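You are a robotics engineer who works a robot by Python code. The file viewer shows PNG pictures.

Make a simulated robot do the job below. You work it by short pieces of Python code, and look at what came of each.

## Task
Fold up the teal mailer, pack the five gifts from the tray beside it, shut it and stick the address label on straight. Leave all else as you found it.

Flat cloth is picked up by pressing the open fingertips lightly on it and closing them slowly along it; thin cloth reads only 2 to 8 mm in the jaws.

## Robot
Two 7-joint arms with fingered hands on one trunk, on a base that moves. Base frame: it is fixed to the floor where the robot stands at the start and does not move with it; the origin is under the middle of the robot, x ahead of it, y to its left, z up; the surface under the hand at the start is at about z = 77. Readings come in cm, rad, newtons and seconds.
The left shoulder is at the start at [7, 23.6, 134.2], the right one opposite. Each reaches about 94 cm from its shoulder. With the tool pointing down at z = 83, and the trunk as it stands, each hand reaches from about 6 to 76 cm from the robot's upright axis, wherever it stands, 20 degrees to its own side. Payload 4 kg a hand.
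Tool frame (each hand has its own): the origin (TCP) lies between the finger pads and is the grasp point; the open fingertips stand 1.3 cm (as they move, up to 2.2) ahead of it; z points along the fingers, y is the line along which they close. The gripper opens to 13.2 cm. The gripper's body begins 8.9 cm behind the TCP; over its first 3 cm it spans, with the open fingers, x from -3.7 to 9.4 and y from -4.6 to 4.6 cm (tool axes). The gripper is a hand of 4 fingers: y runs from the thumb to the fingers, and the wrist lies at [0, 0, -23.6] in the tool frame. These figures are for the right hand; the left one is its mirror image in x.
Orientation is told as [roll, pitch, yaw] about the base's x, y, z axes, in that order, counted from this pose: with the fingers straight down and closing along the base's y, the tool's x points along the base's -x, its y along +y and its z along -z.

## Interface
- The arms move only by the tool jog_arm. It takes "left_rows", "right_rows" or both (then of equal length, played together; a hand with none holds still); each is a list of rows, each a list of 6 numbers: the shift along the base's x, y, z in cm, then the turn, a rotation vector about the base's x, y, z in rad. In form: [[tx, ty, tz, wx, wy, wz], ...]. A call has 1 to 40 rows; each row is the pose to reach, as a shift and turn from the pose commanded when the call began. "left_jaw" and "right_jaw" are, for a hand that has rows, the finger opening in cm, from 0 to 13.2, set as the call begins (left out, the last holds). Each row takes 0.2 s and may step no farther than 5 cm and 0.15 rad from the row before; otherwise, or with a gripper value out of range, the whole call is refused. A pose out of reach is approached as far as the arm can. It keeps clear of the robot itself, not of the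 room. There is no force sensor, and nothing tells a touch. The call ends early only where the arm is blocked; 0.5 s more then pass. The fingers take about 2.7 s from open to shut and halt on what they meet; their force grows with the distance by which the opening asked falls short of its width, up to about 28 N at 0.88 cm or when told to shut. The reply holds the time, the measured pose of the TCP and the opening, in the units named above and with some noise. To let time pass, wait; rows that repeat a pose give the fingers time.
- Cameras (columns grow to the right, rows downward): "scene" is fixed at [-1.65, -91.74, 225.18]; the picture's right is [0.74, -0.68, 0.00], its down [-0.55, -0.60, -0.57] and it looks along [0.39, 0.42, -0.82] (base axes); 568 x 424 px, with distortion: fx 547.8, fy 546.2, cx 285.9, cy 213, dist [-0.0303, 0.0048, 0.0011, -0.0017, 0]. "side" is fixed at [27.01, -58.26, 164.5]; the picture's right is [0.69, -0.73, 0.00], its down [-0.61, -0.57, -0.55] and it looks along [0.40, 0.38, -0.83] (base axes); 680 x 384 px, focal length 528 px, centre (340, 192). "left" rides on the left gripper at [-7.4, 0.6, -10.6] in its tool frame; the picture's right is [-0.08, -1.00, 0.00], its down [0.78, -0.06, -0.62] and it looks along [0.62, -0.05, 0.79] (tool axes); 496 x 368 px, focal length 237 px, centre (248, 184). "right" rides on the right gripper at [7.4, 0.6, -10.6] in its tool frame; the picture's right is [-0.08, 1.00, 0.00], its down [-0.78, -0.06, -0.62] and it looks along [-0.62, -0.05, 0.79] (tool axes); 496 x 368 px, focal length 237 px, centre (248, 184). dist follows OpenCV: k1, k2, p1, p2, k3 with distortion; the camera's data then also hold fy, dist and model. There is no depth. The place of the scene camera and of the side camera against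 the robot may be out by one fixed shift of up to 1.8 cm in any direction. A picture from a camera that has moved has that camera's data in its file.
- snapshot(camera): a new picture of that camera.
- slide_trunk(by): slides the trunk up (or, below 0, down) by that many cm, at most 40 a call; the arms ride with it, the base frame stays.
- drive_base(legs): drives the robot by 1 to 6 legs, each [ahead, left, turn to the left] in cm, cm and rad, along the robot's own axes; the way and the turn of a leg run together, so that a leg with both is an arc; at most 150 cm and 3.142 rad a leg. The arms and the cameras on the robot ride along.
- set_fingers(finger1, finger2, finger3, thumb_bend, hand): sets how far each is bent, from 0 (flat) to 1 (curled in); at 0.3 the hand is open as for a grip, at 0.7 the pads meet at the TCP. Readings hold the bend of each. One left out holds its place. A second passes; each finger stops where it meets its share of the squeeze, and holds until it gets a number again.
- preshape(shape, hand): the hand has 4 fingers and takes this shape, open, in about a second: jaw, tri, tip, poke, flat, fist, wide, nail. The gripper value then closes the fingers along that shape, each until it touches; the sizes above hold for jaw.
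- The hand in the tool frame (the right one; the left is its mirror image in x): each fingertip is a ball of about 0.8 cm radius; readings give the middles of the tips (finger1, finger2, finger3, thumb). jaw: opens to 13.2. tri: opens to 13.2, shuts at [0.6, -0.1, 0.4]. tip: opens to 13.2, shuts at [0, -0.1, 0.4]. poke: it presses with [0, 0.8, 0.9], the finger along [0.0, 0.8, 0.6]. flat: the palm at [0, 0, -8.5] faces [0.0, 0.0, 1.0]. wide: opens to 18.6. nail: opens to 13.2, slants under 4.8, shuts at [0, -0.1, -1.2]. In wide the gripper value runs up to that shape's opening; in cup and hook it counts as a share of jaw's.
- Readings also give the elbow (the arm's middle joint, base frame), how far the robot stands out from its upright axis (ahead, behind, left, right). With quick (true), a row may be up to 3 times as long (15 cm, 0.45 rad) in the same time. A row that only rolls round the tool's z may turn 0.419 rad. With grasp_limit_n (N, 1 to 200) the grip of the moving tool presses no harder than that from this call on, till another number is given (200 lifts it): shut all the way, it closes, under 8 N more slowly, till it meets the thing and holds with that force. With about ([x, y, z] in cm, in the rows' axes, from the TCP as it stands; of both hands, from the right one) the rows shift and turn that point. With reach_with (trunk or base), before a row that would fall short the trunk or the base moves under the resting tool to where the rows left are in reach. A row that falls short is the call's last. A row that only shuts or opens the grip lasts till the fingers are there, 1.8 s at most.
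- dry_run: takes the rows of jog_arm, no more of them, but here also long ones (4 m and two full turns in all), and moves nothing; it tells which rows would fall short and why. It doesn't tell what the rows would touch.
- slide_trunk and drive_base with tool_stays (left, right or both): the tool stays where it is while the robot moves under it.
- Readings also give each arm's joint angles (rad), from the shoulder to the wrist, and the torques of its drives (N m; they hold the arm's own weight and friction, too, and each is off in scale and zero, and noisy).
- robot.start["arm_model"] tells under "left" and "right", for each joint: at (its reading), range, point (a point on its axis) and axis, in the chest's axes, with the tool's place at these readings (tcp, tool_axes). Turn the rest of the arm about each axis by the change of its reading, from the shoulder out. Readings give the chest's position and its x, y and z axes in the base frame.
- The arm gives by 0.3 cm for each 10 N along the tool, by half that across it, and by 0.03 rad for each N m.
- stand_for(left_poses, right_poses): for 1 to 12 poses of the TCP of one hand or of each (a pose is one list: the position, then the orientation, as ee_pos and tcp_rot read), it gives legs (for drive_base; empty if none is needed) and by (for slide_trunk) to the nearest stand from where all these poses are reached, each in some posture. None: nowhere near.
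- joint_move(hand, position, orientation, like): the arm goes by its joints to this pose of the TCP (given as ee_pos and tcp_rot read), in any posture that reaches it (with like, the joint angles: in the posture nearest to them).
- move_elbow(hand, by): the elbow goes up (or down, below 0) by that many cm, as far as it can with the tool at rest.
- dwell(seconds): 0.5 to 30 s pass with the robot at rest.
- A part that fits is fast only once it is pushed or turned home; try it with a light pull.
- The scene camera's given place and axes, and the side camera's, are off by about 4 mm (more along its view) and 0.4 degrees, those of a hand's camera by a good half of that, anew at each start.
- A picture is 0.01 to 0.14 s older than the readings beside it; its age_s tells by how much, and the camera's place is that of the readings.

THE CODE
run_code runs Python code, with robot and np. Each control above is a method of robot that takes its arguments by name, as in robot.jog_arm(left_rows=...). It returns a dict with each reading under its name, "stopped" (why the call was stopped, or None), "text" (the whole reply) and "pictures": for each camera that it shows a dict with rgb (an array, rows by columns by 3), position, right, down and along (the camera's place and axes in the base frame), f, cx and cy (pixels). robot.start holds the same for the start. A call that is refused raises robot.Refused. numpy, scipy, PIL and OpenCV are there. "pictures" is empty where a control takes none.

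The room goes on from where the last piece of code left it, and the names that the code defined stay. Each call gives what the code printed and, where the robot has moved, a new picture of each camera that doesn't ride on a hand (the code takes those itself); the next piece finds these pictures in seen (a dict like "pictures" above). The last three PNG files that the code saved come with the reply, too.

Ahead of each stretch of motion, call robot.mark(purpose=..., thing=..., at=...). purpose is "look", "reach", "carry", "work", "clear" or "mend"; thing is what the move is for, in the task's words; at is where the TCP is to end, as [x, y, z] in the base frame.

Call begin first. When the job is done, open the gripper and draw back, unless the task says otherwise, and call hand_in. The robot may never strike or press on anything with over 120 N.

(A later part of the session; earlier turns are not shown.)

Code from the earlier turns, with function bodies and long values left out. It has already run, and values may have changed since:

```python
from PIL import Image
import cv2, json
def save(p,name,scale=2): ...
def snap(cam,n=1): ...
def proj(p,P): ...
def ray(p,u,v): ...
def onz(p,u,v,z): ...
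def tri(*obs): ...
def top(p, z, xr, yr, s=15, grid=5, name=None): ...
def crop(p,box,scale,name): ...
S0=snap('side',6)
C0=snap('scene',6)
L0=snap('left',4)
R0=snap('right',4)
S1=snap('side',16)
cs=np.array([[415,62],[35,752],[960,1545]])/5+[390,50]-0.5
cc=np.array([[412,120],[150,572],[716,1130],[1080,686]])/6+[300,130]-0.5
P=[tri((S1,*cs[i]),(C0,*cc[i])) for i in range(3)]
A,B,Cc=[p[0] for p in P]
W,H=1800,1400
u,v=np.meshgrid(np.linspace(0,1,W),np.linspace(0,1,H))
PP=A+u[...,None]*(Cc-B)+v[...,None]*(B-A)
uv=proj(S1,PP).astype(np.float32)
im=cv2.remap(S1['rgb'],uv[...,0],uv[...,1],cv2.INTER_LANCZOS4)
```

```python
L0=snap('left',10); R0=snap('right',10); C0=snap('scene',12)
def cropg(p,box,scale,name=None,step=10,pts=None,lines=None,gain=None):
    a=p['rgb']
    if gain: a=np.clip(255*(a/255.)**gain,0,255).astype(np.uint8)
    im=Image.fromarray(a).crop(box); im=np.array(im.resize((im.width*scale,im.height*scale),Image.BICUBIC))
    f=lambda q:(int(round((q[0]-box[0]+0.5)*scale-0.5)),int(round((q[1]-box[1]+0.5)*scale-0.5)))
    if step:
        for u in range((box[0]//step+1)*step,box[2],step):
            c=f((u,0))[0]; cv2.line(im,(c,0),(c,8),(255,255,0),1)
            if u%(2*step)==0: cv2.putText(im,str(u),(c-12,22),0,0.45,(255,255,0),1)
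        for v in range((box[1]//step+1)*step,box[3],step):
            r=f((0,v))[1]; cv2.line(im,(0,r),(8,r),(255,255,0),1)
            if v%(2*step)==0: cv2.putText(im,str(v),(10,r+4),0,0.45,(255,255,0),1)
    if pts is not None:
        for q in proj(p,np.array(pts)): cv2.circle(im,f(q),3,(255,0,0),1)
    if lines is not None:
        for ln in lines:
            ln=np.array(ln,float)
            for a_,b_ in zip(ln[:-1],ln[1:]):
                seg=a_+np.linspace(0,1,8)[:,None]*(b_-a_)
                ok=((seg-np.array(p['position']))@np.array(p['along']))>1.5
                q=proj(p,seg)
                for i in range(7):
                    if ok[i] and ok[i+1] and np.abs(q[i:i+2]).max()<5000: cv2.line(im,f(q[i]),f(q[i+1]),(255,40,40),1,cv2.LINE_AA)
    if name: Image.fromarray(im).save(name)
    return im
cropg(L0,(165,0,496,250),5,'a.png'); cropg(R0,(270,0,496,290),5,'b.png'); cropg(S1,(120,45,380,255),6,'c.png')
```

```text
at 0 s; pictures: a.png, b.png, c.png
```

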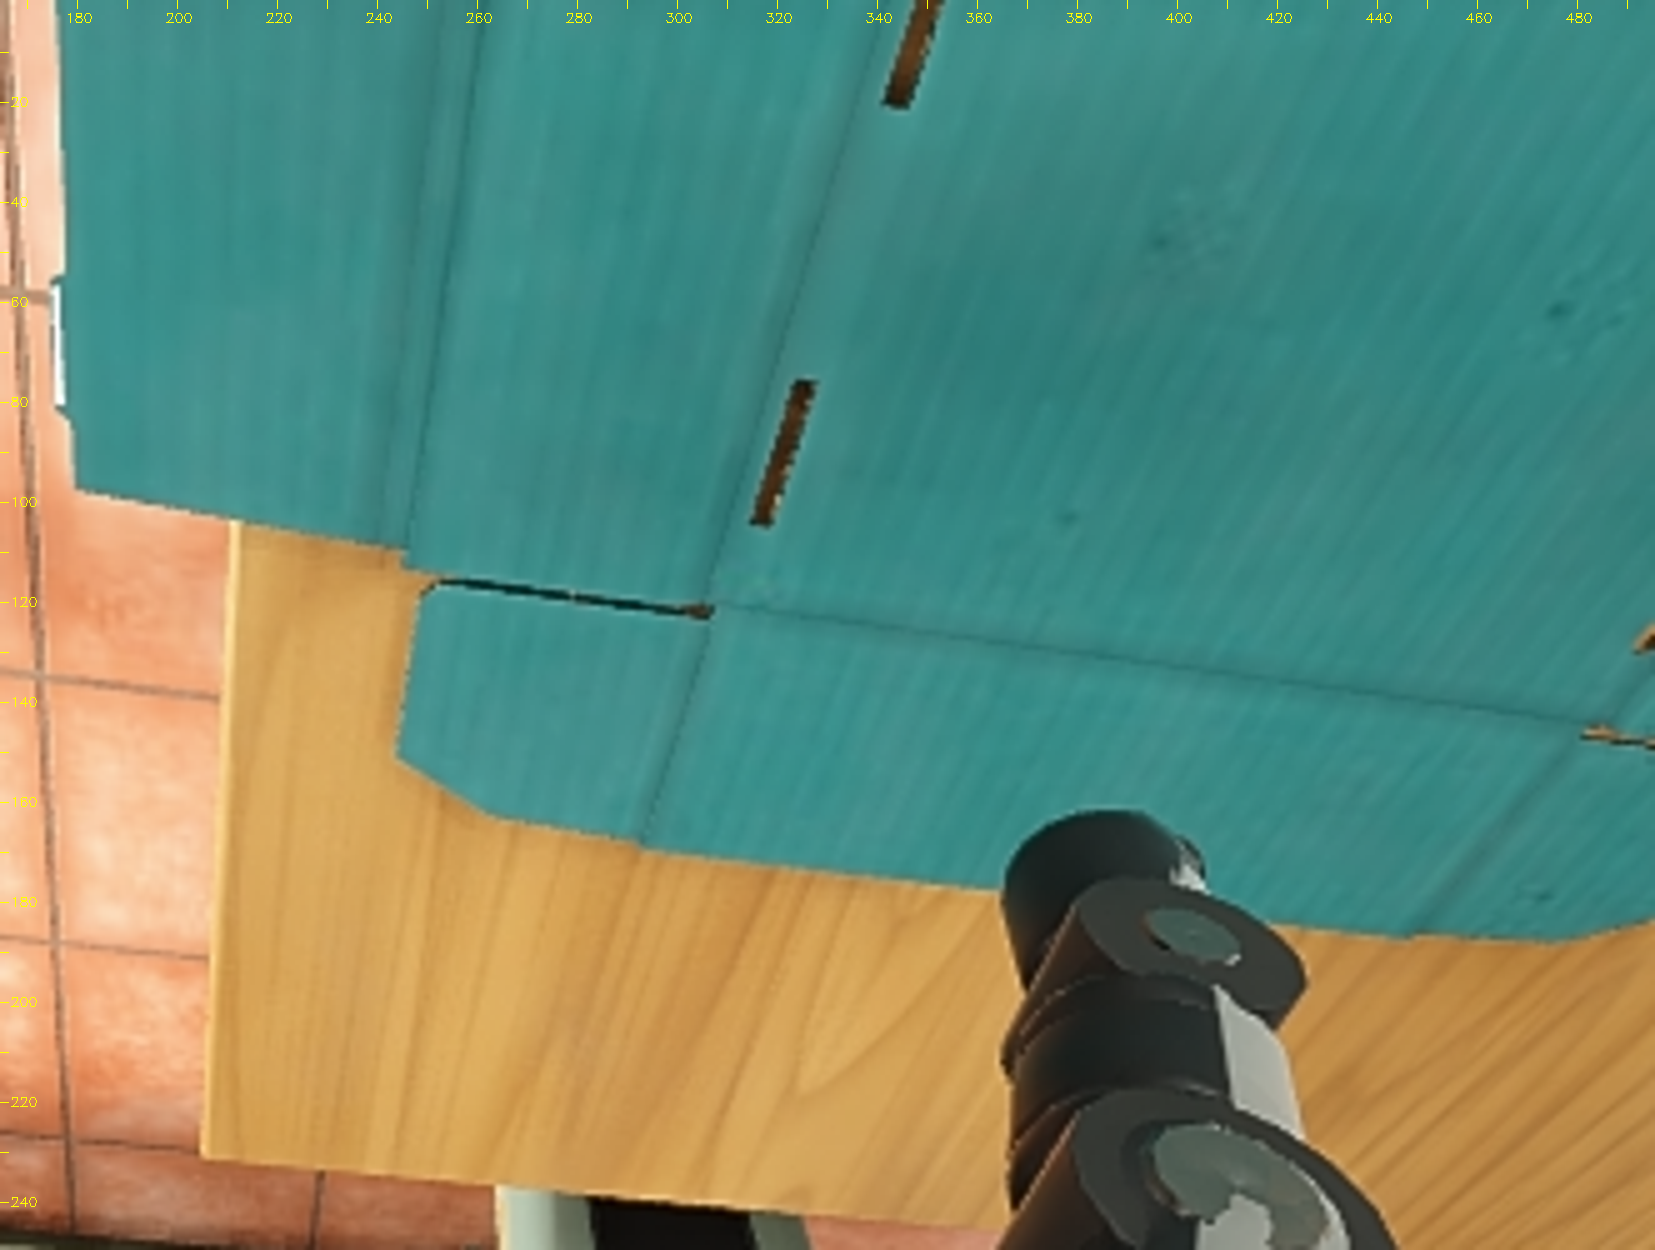

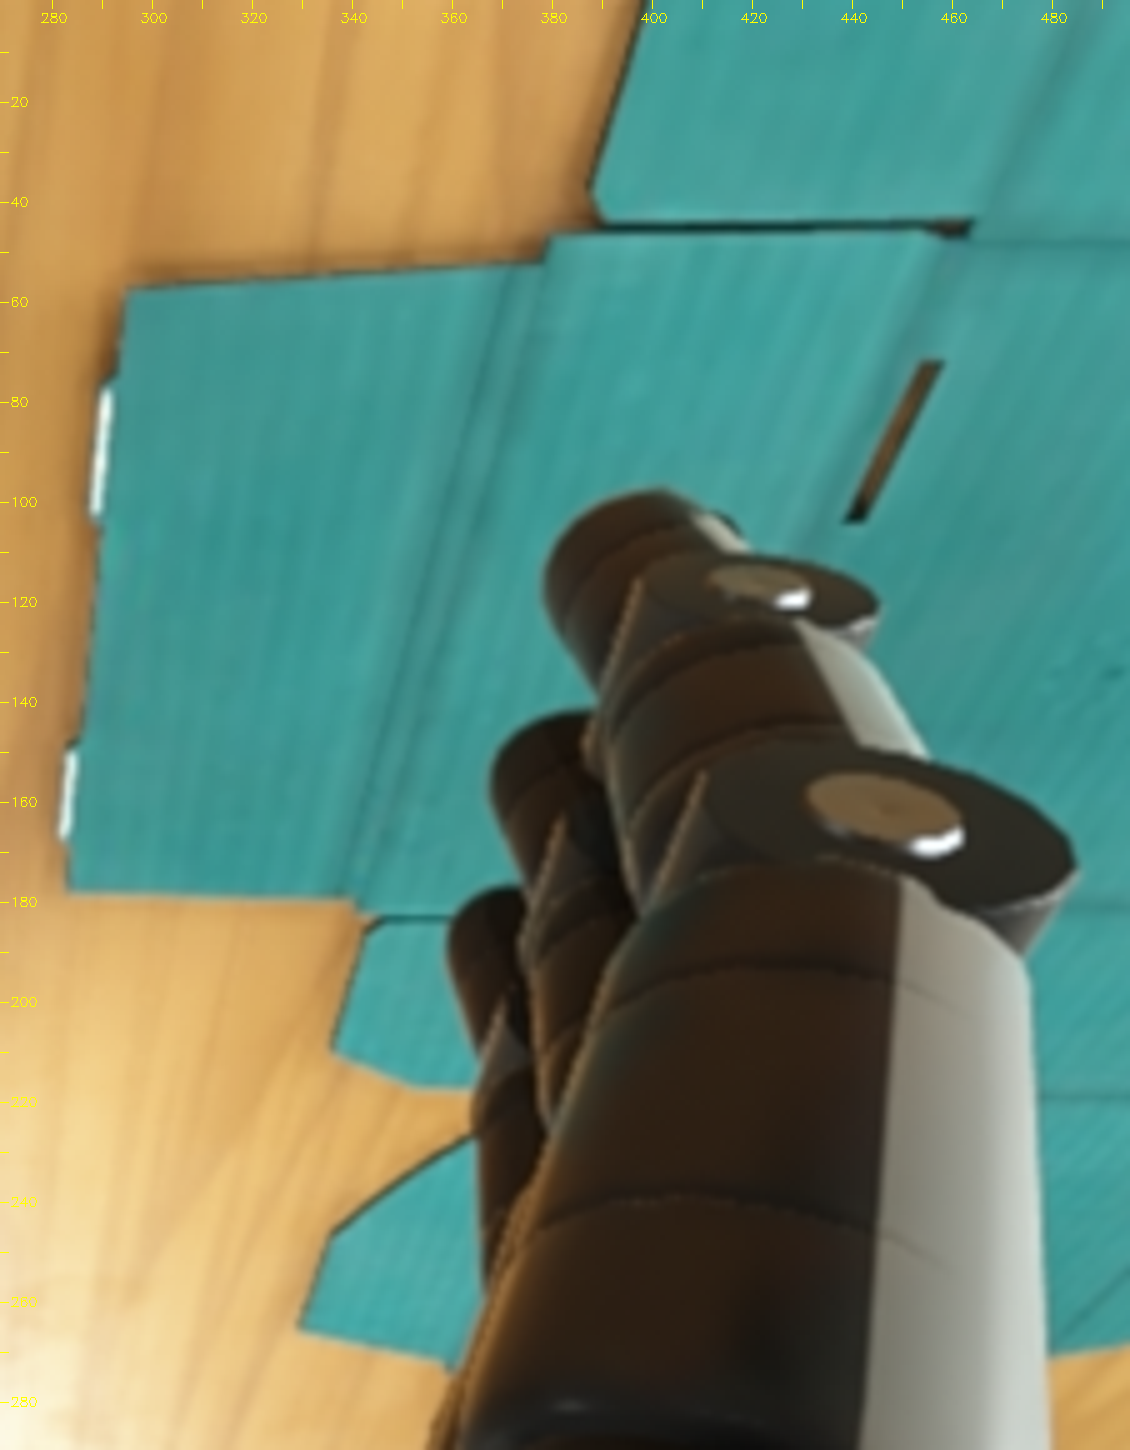

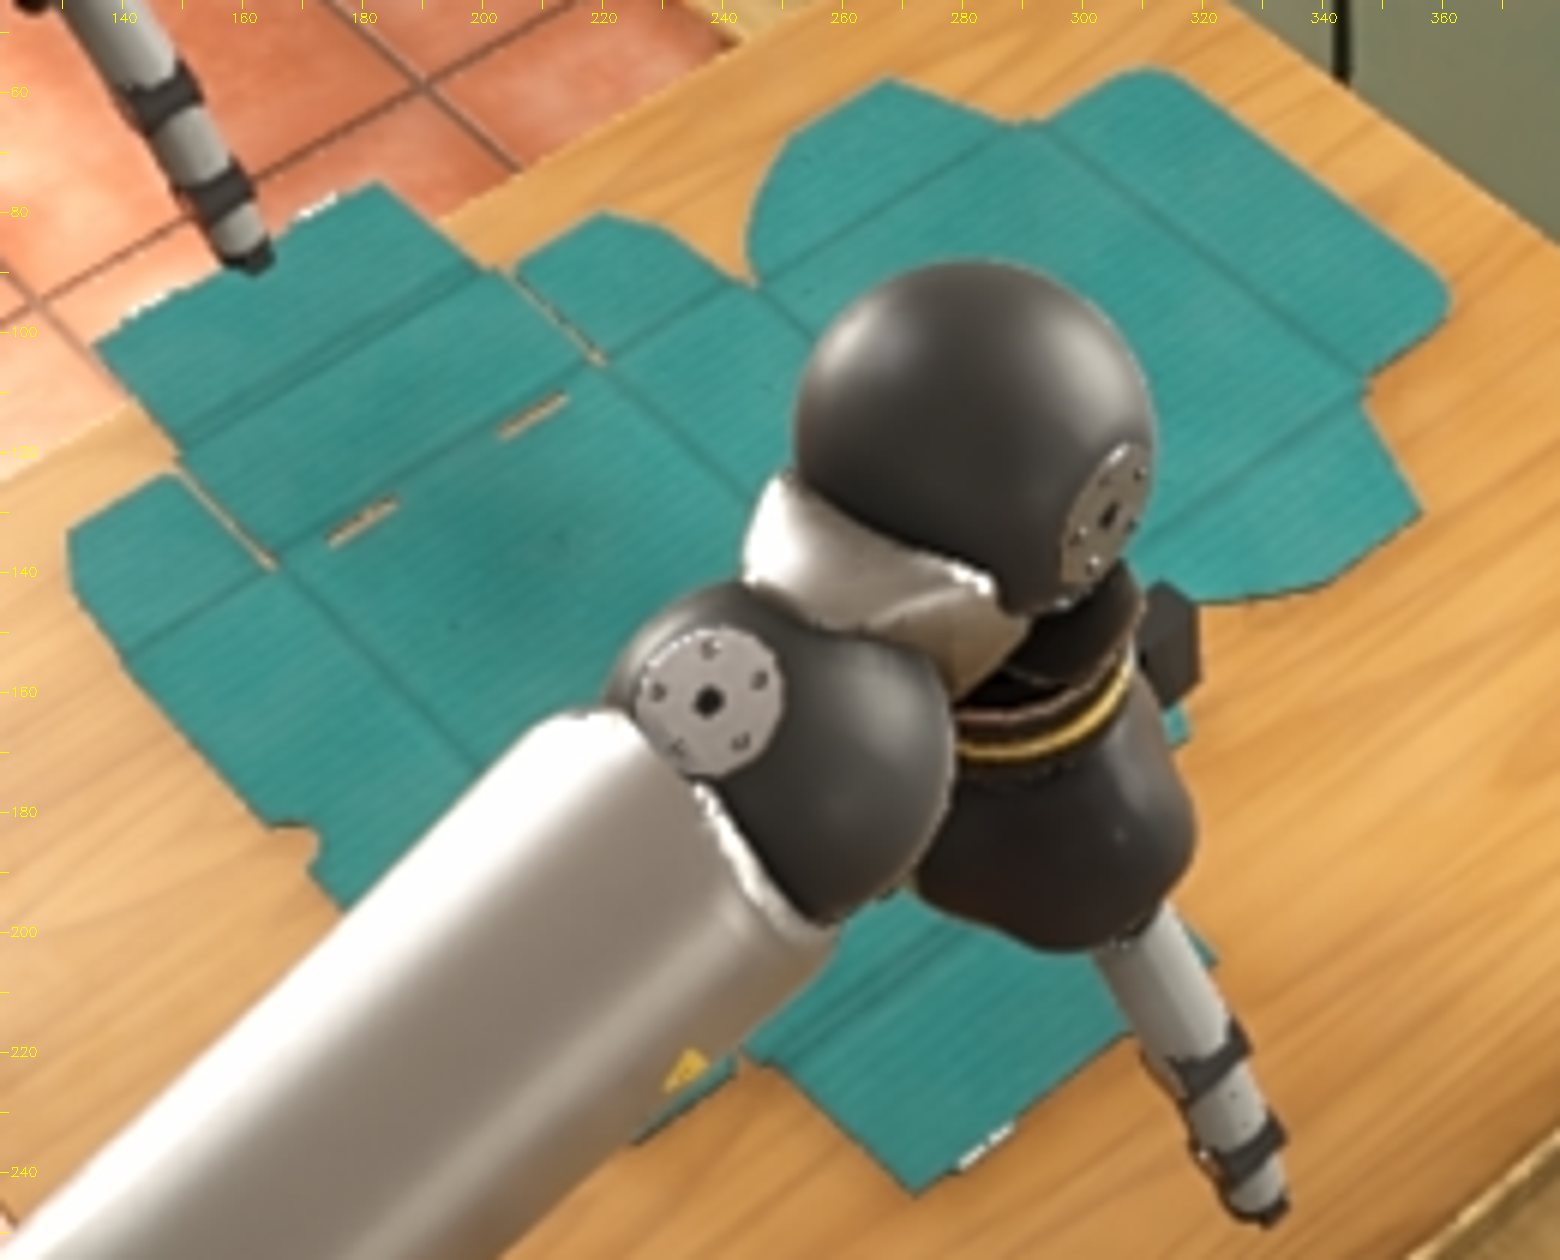

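```python
cropg(C0,(110,55,330,260),7,'a.png'); cropg(C0,(210,225,430,410),7,'b.png'); cropg(S1,(210,205,570,384),4,'c.png')
```

```text
at 0 s; pictures: a.png, b.png, c.png
```

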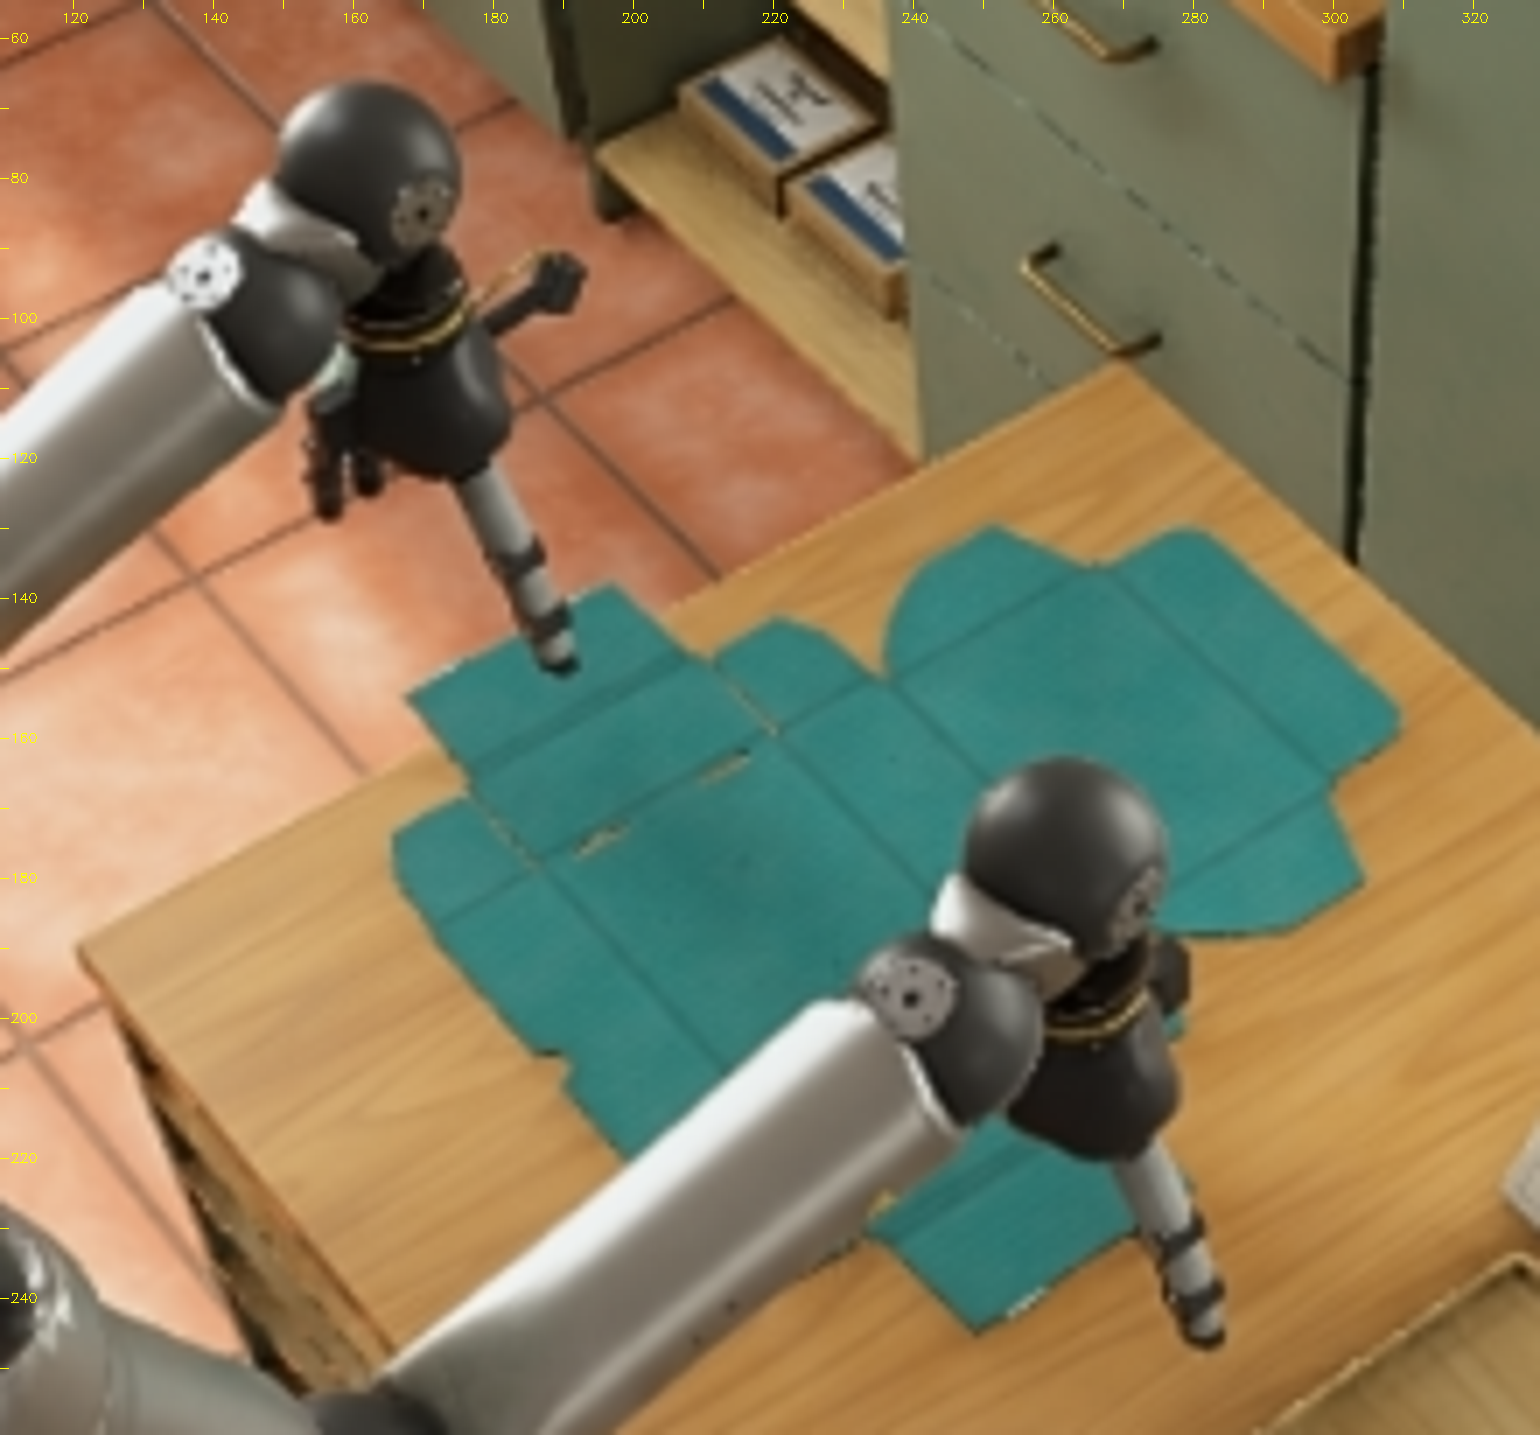

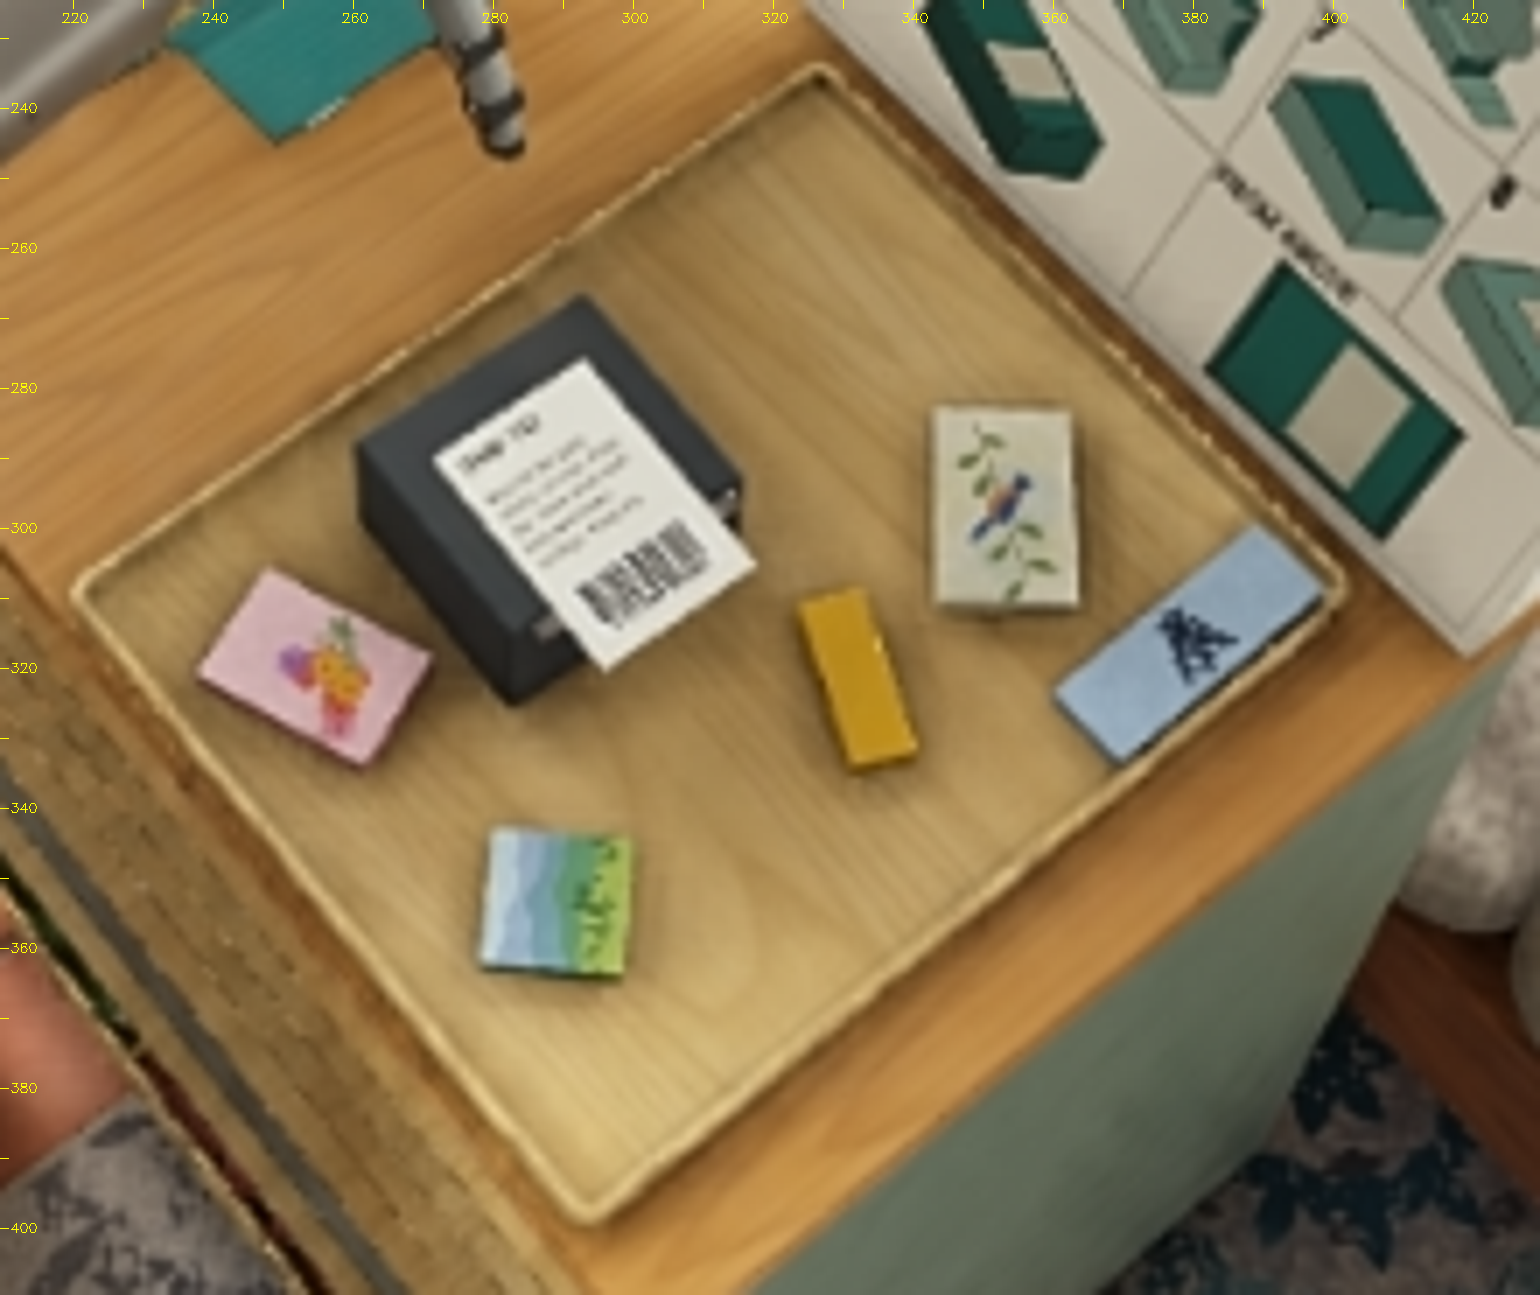

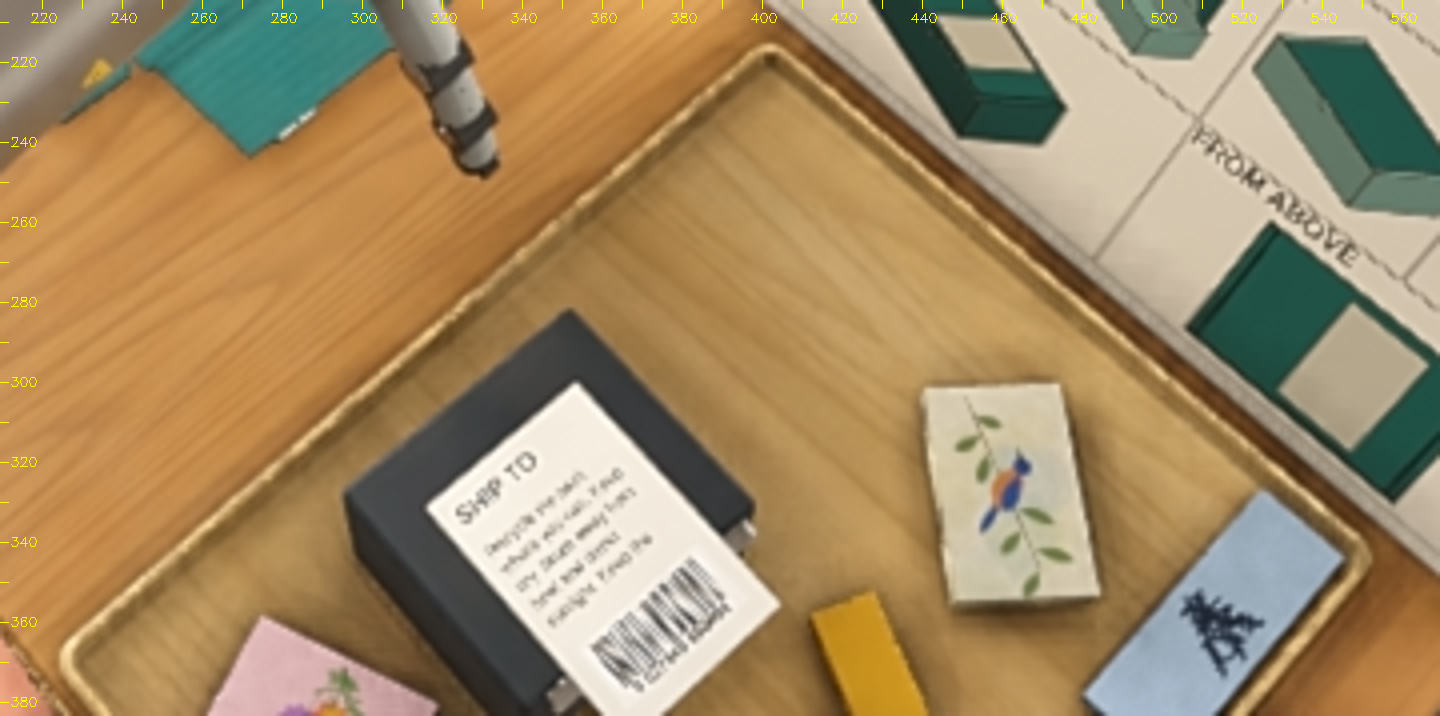

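```python
from scipy.optimize import least_squares
from scipy.spatial.transform import Rotation as Rot
def Z(box,s): return lambda x,y:(box[0]+x/s-0.5,box[1]+y/s-0.5)
zl=Z((165,0),5); zr=Z((270,0),5); zs=Z((120,45),6); zc=Z((110,55),7); zs3=Z((0,0),3); zc2=Z((210,225),7); zs2=Z((210,205),4); zr2=Z((0,0),2)
obs={
'LFc':{'L':zl(703,603),'S':zs(279,568),'C':zc(541,870)},
'LBc':{'S':zs(604,362),'C':zc(778,733)},
'RFc':{'L':zl(1590,724),'R':zr(945,240)},
's1a':{'L':zl(761,525),'S':zs(329,544),'C':zc(576,856)},
's1b':{'L':zl(805,380),'S':zs(397,501),'C':zc(628,827)},
's2a':{'L':zl(896,107),'S':zs(499,437),'C':zc(696,784)},
's2b':{'S':zs(567,397),'C':zc(750,757)},
's3a':{'R':zr(933,361),'L':zl(1641,650)},
'LIF':{'L':zl(75,489),'S':zs(91,345),'C':zc(405,696)},
'LIB':{'S':zs(378,182),'C':zc(614,582)},
'earA':{'L':zl(395,758),'S':zs(66,533),'C':zc(391,833)},
'FTL':{'L':zl(640,849),'S':zs(124,662)},
'RIF':{'R':zr(127,289),'S':zs(916,1195),'C':zc(978,1335)},
'RD':{'R':zr(297,1327),'S':zs(1423,513),'C':zc(1365,882)},
'LD':{'S':zs(888,77),'C':zc(994,524)},
'TFL':{'L':zl(201,1156),'S':zs3(167,490),'C':zc(76,947)},
'TBL':{'S':zs3(880,68),'C':zc(1125,362)},
'thL':{'S':zs(250,250),'C':zc(556,654)},
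'thR':{'S':zs(1262,1197),'C':zc(1205,1328)},
'lab1':{'S':zs2(577,381),'C':zc2(584,359)},
'lab2':{'S':zs2(425,508),'C':zc2(433,458)},
'lab3':{'S':zs2(781,604),'C':zc2(758,565)},
'bird1':{'S':zs2(922,388),'C':zc2(931,407)},
'bird2':{'S':zs2(1060,383),'C':zc2(1073,410)},
'bird3':{'S':zs2(1101,595),'C':zc2(1080,606)},
'bird4':{'S':zs2(950,602),'C':zc2(935,604)},
'pink1':{'S':zs2(263,616),'C':zc2(270,567)},
'blue1':{'S':zs2(1263,489),'C':zc2(1254,524)},
'blue2':{'S':zs2(1084,696),'C':zc2(1055,693)},
'cardTL':{'S':tuple(cs[0]),'C':tuple(cc[0])},
'cardBL':{'S':tuple(cs[1]),'C':tuple(cc[1]),'R':zr2(430,480)},
'cardBR':{'S':tuple(cs[2]),'C':tuple(cc[2])},
}
R0d=np.diag([-1.,1,-1])
def toolR(rot): return Rot.from_euler('xyz',rot).as_matrix()@R0d
st=robot.start
known={'thL':np.array(st['left_ee_pos'])+toolR(st['left_tcp_rot'])@[0,-7.55,0.45],'thR':np.array(st['right_ee_pos'])+toolR(st['right_tcp_rot'])@[0,-7.55,0.45]}
cams0={'L':dict(L0),'R':dict(R0),'S':dict(S1),'C':dict(C0)}
for k in 'LRS': cams0[k]['cx']-=0.5; cams0[k]['cy']-=0.5
def adj(p,x):
    q=dict(p); Rm=Rot.from_rotvec(x[3:6]).as_matrix(); q['position']=np.array(p['position'])+x[:3]
    for k in('right','down','along'): q[k]=Rm@np.array(p[k])
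    return q
names=list(obs)
X0=np.array([onz(cams0[list(obs[n])[0]],*list(obs[n].values())[0],77.3) if n not in known else known[n] for n in names])
floorpts=['LFc','LBc','RFc','s1a','s1b','s2a','s2b','s3a']
def res(x):
    cs_={k:adj(cams0[k],x[6*i:6*i+6]+(np.r_[x[24:27],0,0,0] if k in 'SC' else 0)) for i,k in enumerate('LRSC')}
    X=x[28:].reshape(-1,3); r=[]
    for n,P in zip(names,X):
        for k,uv in obs[n].items(): r+=list((proj(cs_[k],P)-uv)/0.45)
        if n in known: r+=list((P-known[n])/0.15)
        if n in floorpts: r.append((P[2]-x[27])/0.03)
        if n in('TFL','TBL'): r.append((P[2]-x[27]+0.2)/0.1)
    for i,k in enumerate('LRSC'):
        s=1 if k in 'SC' else 0.5
        r+=list(x[6*i:6*i+3]/(0.35*s))+list(x[6*i+3:6*i+6]/(0.006*s))
    r+=list(x[24:27]/1.0)
    return np.array(r)
sol=least_squares(res,np.r_[np.zeros(27),77.3,X0.ravel()],loss='soft_l1')
x=sol.x; np.set_printoptions(precision=3,suppress=True,linewidth=150)
print(x[:24].reshape(4,6),x[24:28],sol.cost)
cov=np.linalg.inv(sol.jac.T@sol.jac); sd=np.sqrt(np.diag(cov)); print(sd[27])
for n,P,s in zip(names,x[28:].reshape(-1,3),sd[28:].reshape(-1,3)): print(n,P,s)
CAL={k:x[6*i:6*i+6]+(np.r_[x[24:27],0,0,0] if k in 'SC' else 0) for i,k in enumerate('LRSC')}
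```

```text
[[-0.124 -0.074 -0.241 -0.001  0.001  0.   ]
 [ 0.032  0.117  0.097  0.001 -0.    -0.001]
 [-0.014  0.003  0.033  0.001  0.006 -0.002]
 [ 0.064 -0.04  -0.024 -0.003 -0.002 -0.002]] [ 0.432 -0.311  0.079 77.431] 20.800395669623647
0.25430773648081995
LFc [53.58  17.025 77.417] [0.137 0.187 0.256]
LBc [67.619 15.916 77.431] [0.178 0.216 0.256]
RFc [52.251 -4.57  77.38 ] [0.132 0.236 0.266]
s1a [55.375 16.273 77.438] [0.134 0.182 0.256]
s1b [58.246 16.136 77.436] [0.132 0.179 0.255]
s2a [62.667 15.82  77.438] [0.136 0.179 0.255]
s2b [65.587 15.594 77.431] [0.172 0.212 0.256]
s3a [54.137 -4.029 77.459] [0.138 0.226 0.253]
LIF [55.093 30.434 77.632] [0.147 0.219 0.296]
LIB [67.961 30.099 76.906] [0.691 1.398 1.473]
earA [49.294 23.516 77.614] [0.147 0.195 0.277]
FTL [47.215 17.219 77.656] [0.148 0.188 0.274]
RIF [ 51.91  -18.001  77.49 ] [0.164 0.212 0.509]
RD [ 82.864 -11.078  77.4  ] [0.338 0.221 0.357]
LD [85.369 19.87  76.911] [1.189 1.588 1.884]
TFL [34.187 28.623 77.223] [0.175 0.221 0.267]
TBL [98.144 24.211 77.233] [0.321 0.311 0.273]
thL [56.607 16.145 91.283] [0.116 0.165 0.15 ]
thR [ 55.096 -29.932  88.573] [0.12  0.17  0.146]
lab1 [ 51.737 -38.36   85.171] [0.443 0.438 1.302]
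lab2 [ 43.841 -37.746  85.84 ] [0.31  0.402 1.12 ]
lab3 [ 50.417 -49.863  85.287] [0.329 0.302 0.933]
bird1 [ 63.305 -47.794  79.277] [0.502 0.337 1.148]
bird2 [ 67.682 -51.922  78.954] [0.516 0.32  1.083]
bird3 [ 61.248 -58.369  79.151] [0.4   0.304 0.932]
bird4 [ 57.114 -54.065  78.493] [0.374 0.305 0.958]
pink1 [ 37.629 -34.367  79.295] [0.24 0.4  1.05]
blue1 [ 69.444 -60.76   79.145] [0.492 0.311 0.994]
blue2 [ 57.753 -60.163  78.565] [0.371 0.305 0.921]
cardTL [ 89.812 -29.662 103.752] [0.756 0.453 0.852]
cardBL [ 75.063 -28.617  77.348] [0.264 0.177 0.325]
cardBR [ 71.968 -70.367  77.578] [0.466 0.334 0.914]
at 0 s; pictures: none, as the robot has not moved
```

```python
from scipy.interpolate import PchipInterpolator
from scipy.spatial.transform import Slerp, RotationSpline
deg=np.pi/180
def Rx(a): return Rot.from_rotvec([a*deg,0,0]).as_matrix()
def Ry(a): return Rot.from_rotvec([0,a*deg,0]).as_matrix()
def Rz(a): return Rot.from_rotvec([0,0,a*deg]).as_matrix()
def rpy(R): return Rot.from_matrix(R@R0d).as_euler('xyz')
# hand camera corrections in the camera's own axes
def camR(p): return np.stack([p['right'],p['down'],p['along']],1)
HC={'left':(camR(L0).T@CAL['L'][:3],camR(L0).T@CAL['L'][3:]),'right':(camR(R0).T@CAL['R'][:3],camR(R0).T@CAL['R'][3:])}
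def fix(cam,p):
    p=dict(p)
    if cam!='scene': p['cx']-=0.5; p['cy']-=0.5
    if cam=='scene': return adj(p,CAL['C'])
    if cam=='side': return adj(p,CAL['S'])
    Rc=camR(p); return adj(p,np.r_[Rc@HC[cam][0],Rc@HC[cam][1]])
def shot(cam,n=4):
    ps=[robot.snapshot(camera=cam)['pictures'][cam] for i in range(n)]
    p=dict(ps[0]); p['rgb']=np.mean([q['rgb'].astype(float) for q in ps],0).astype(np.uint8)
    for k in('position','right','down','along'): p[k]=np.mean([q[k] for q in ps],0)
    return fix(cam,p)
cams={k:adj(cams0[k],CAL[k]) for k in 'LRSC'}
TZ=77.15
box={'c':np.array([59.94,5.67,TZ]),'yaw':-0.067/deg}
def BR(): return Rz(box['yaw'])
def B(u,v=None,w=None):
    q=np.array([u,v,w],float) if v is not None else np.asarray(u,float)
    return box['c']+q@BR().T
def Bi(P): return (np.asarray(P,float)-box['c'])@BR()
def topB(p,w,ur,vr,s=20,grid=2,name=None):
    us=np.arange(ur[1],ur[0],-1/s); vs=np.arange(vr[1],vr[0],-1/s)
    U,V=np.meshgrid(us,vs,indexing='ij'); P=B(np.stack([U,V,np.full_like(U,w)],-1))
    uv=proj(p,P).astype(np.float32); uv[((P-p['position'])@p['along'])<=0]=-100
    im=cv2.remap(p['rgb'],uv[...,0],uv[...,1],cv2.INTER_CUBIC); ov=im.copy()
    gu=np.arange(np.ceil(ur[0]/grid)*grid,ur[1],grid); gv=np.arange(np.ceil(vr[0]/grid)*grid,vr[1],grid)
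    for x in gu: r=int(round((ur[1]-x)*s)); cv2.line(ov,(0,r),(im.shape[1],r),(255,255,255),1)
    for y in gv: c=int(round((vr[1]-y)*s)); cv2.line(ov,(c,0),(c,im.shape[0]),(255,255,255),1)
    im=cv2.addWeighted(ov,0.2,im,0.8,0)
    for x in gu: cv2.putText(im,'%g'%x,(2,int(round((ur[1]-x)*s))+4),0,0.45,(255,255,0),1)
    for y in gv: cv2.putText(im,'%g'%y,(int(round((vr[1]-y)*s))-8,12),0,0.45,(255,255,0),1)
    if name: Image.fromarray(im).save(name)
    return im
topB(cams['S'],0.3,(-16,35),(-27,27),26,name='a.png');topB(cams['L'],0.3,(-16,8),(-18,27),32,name='b.png');topB(cams['R'],0.3,(-12,30),(-28,-4),32,name='c.png')
```

```text
at 0 s; pictures: a.png, b.png, c.png
```

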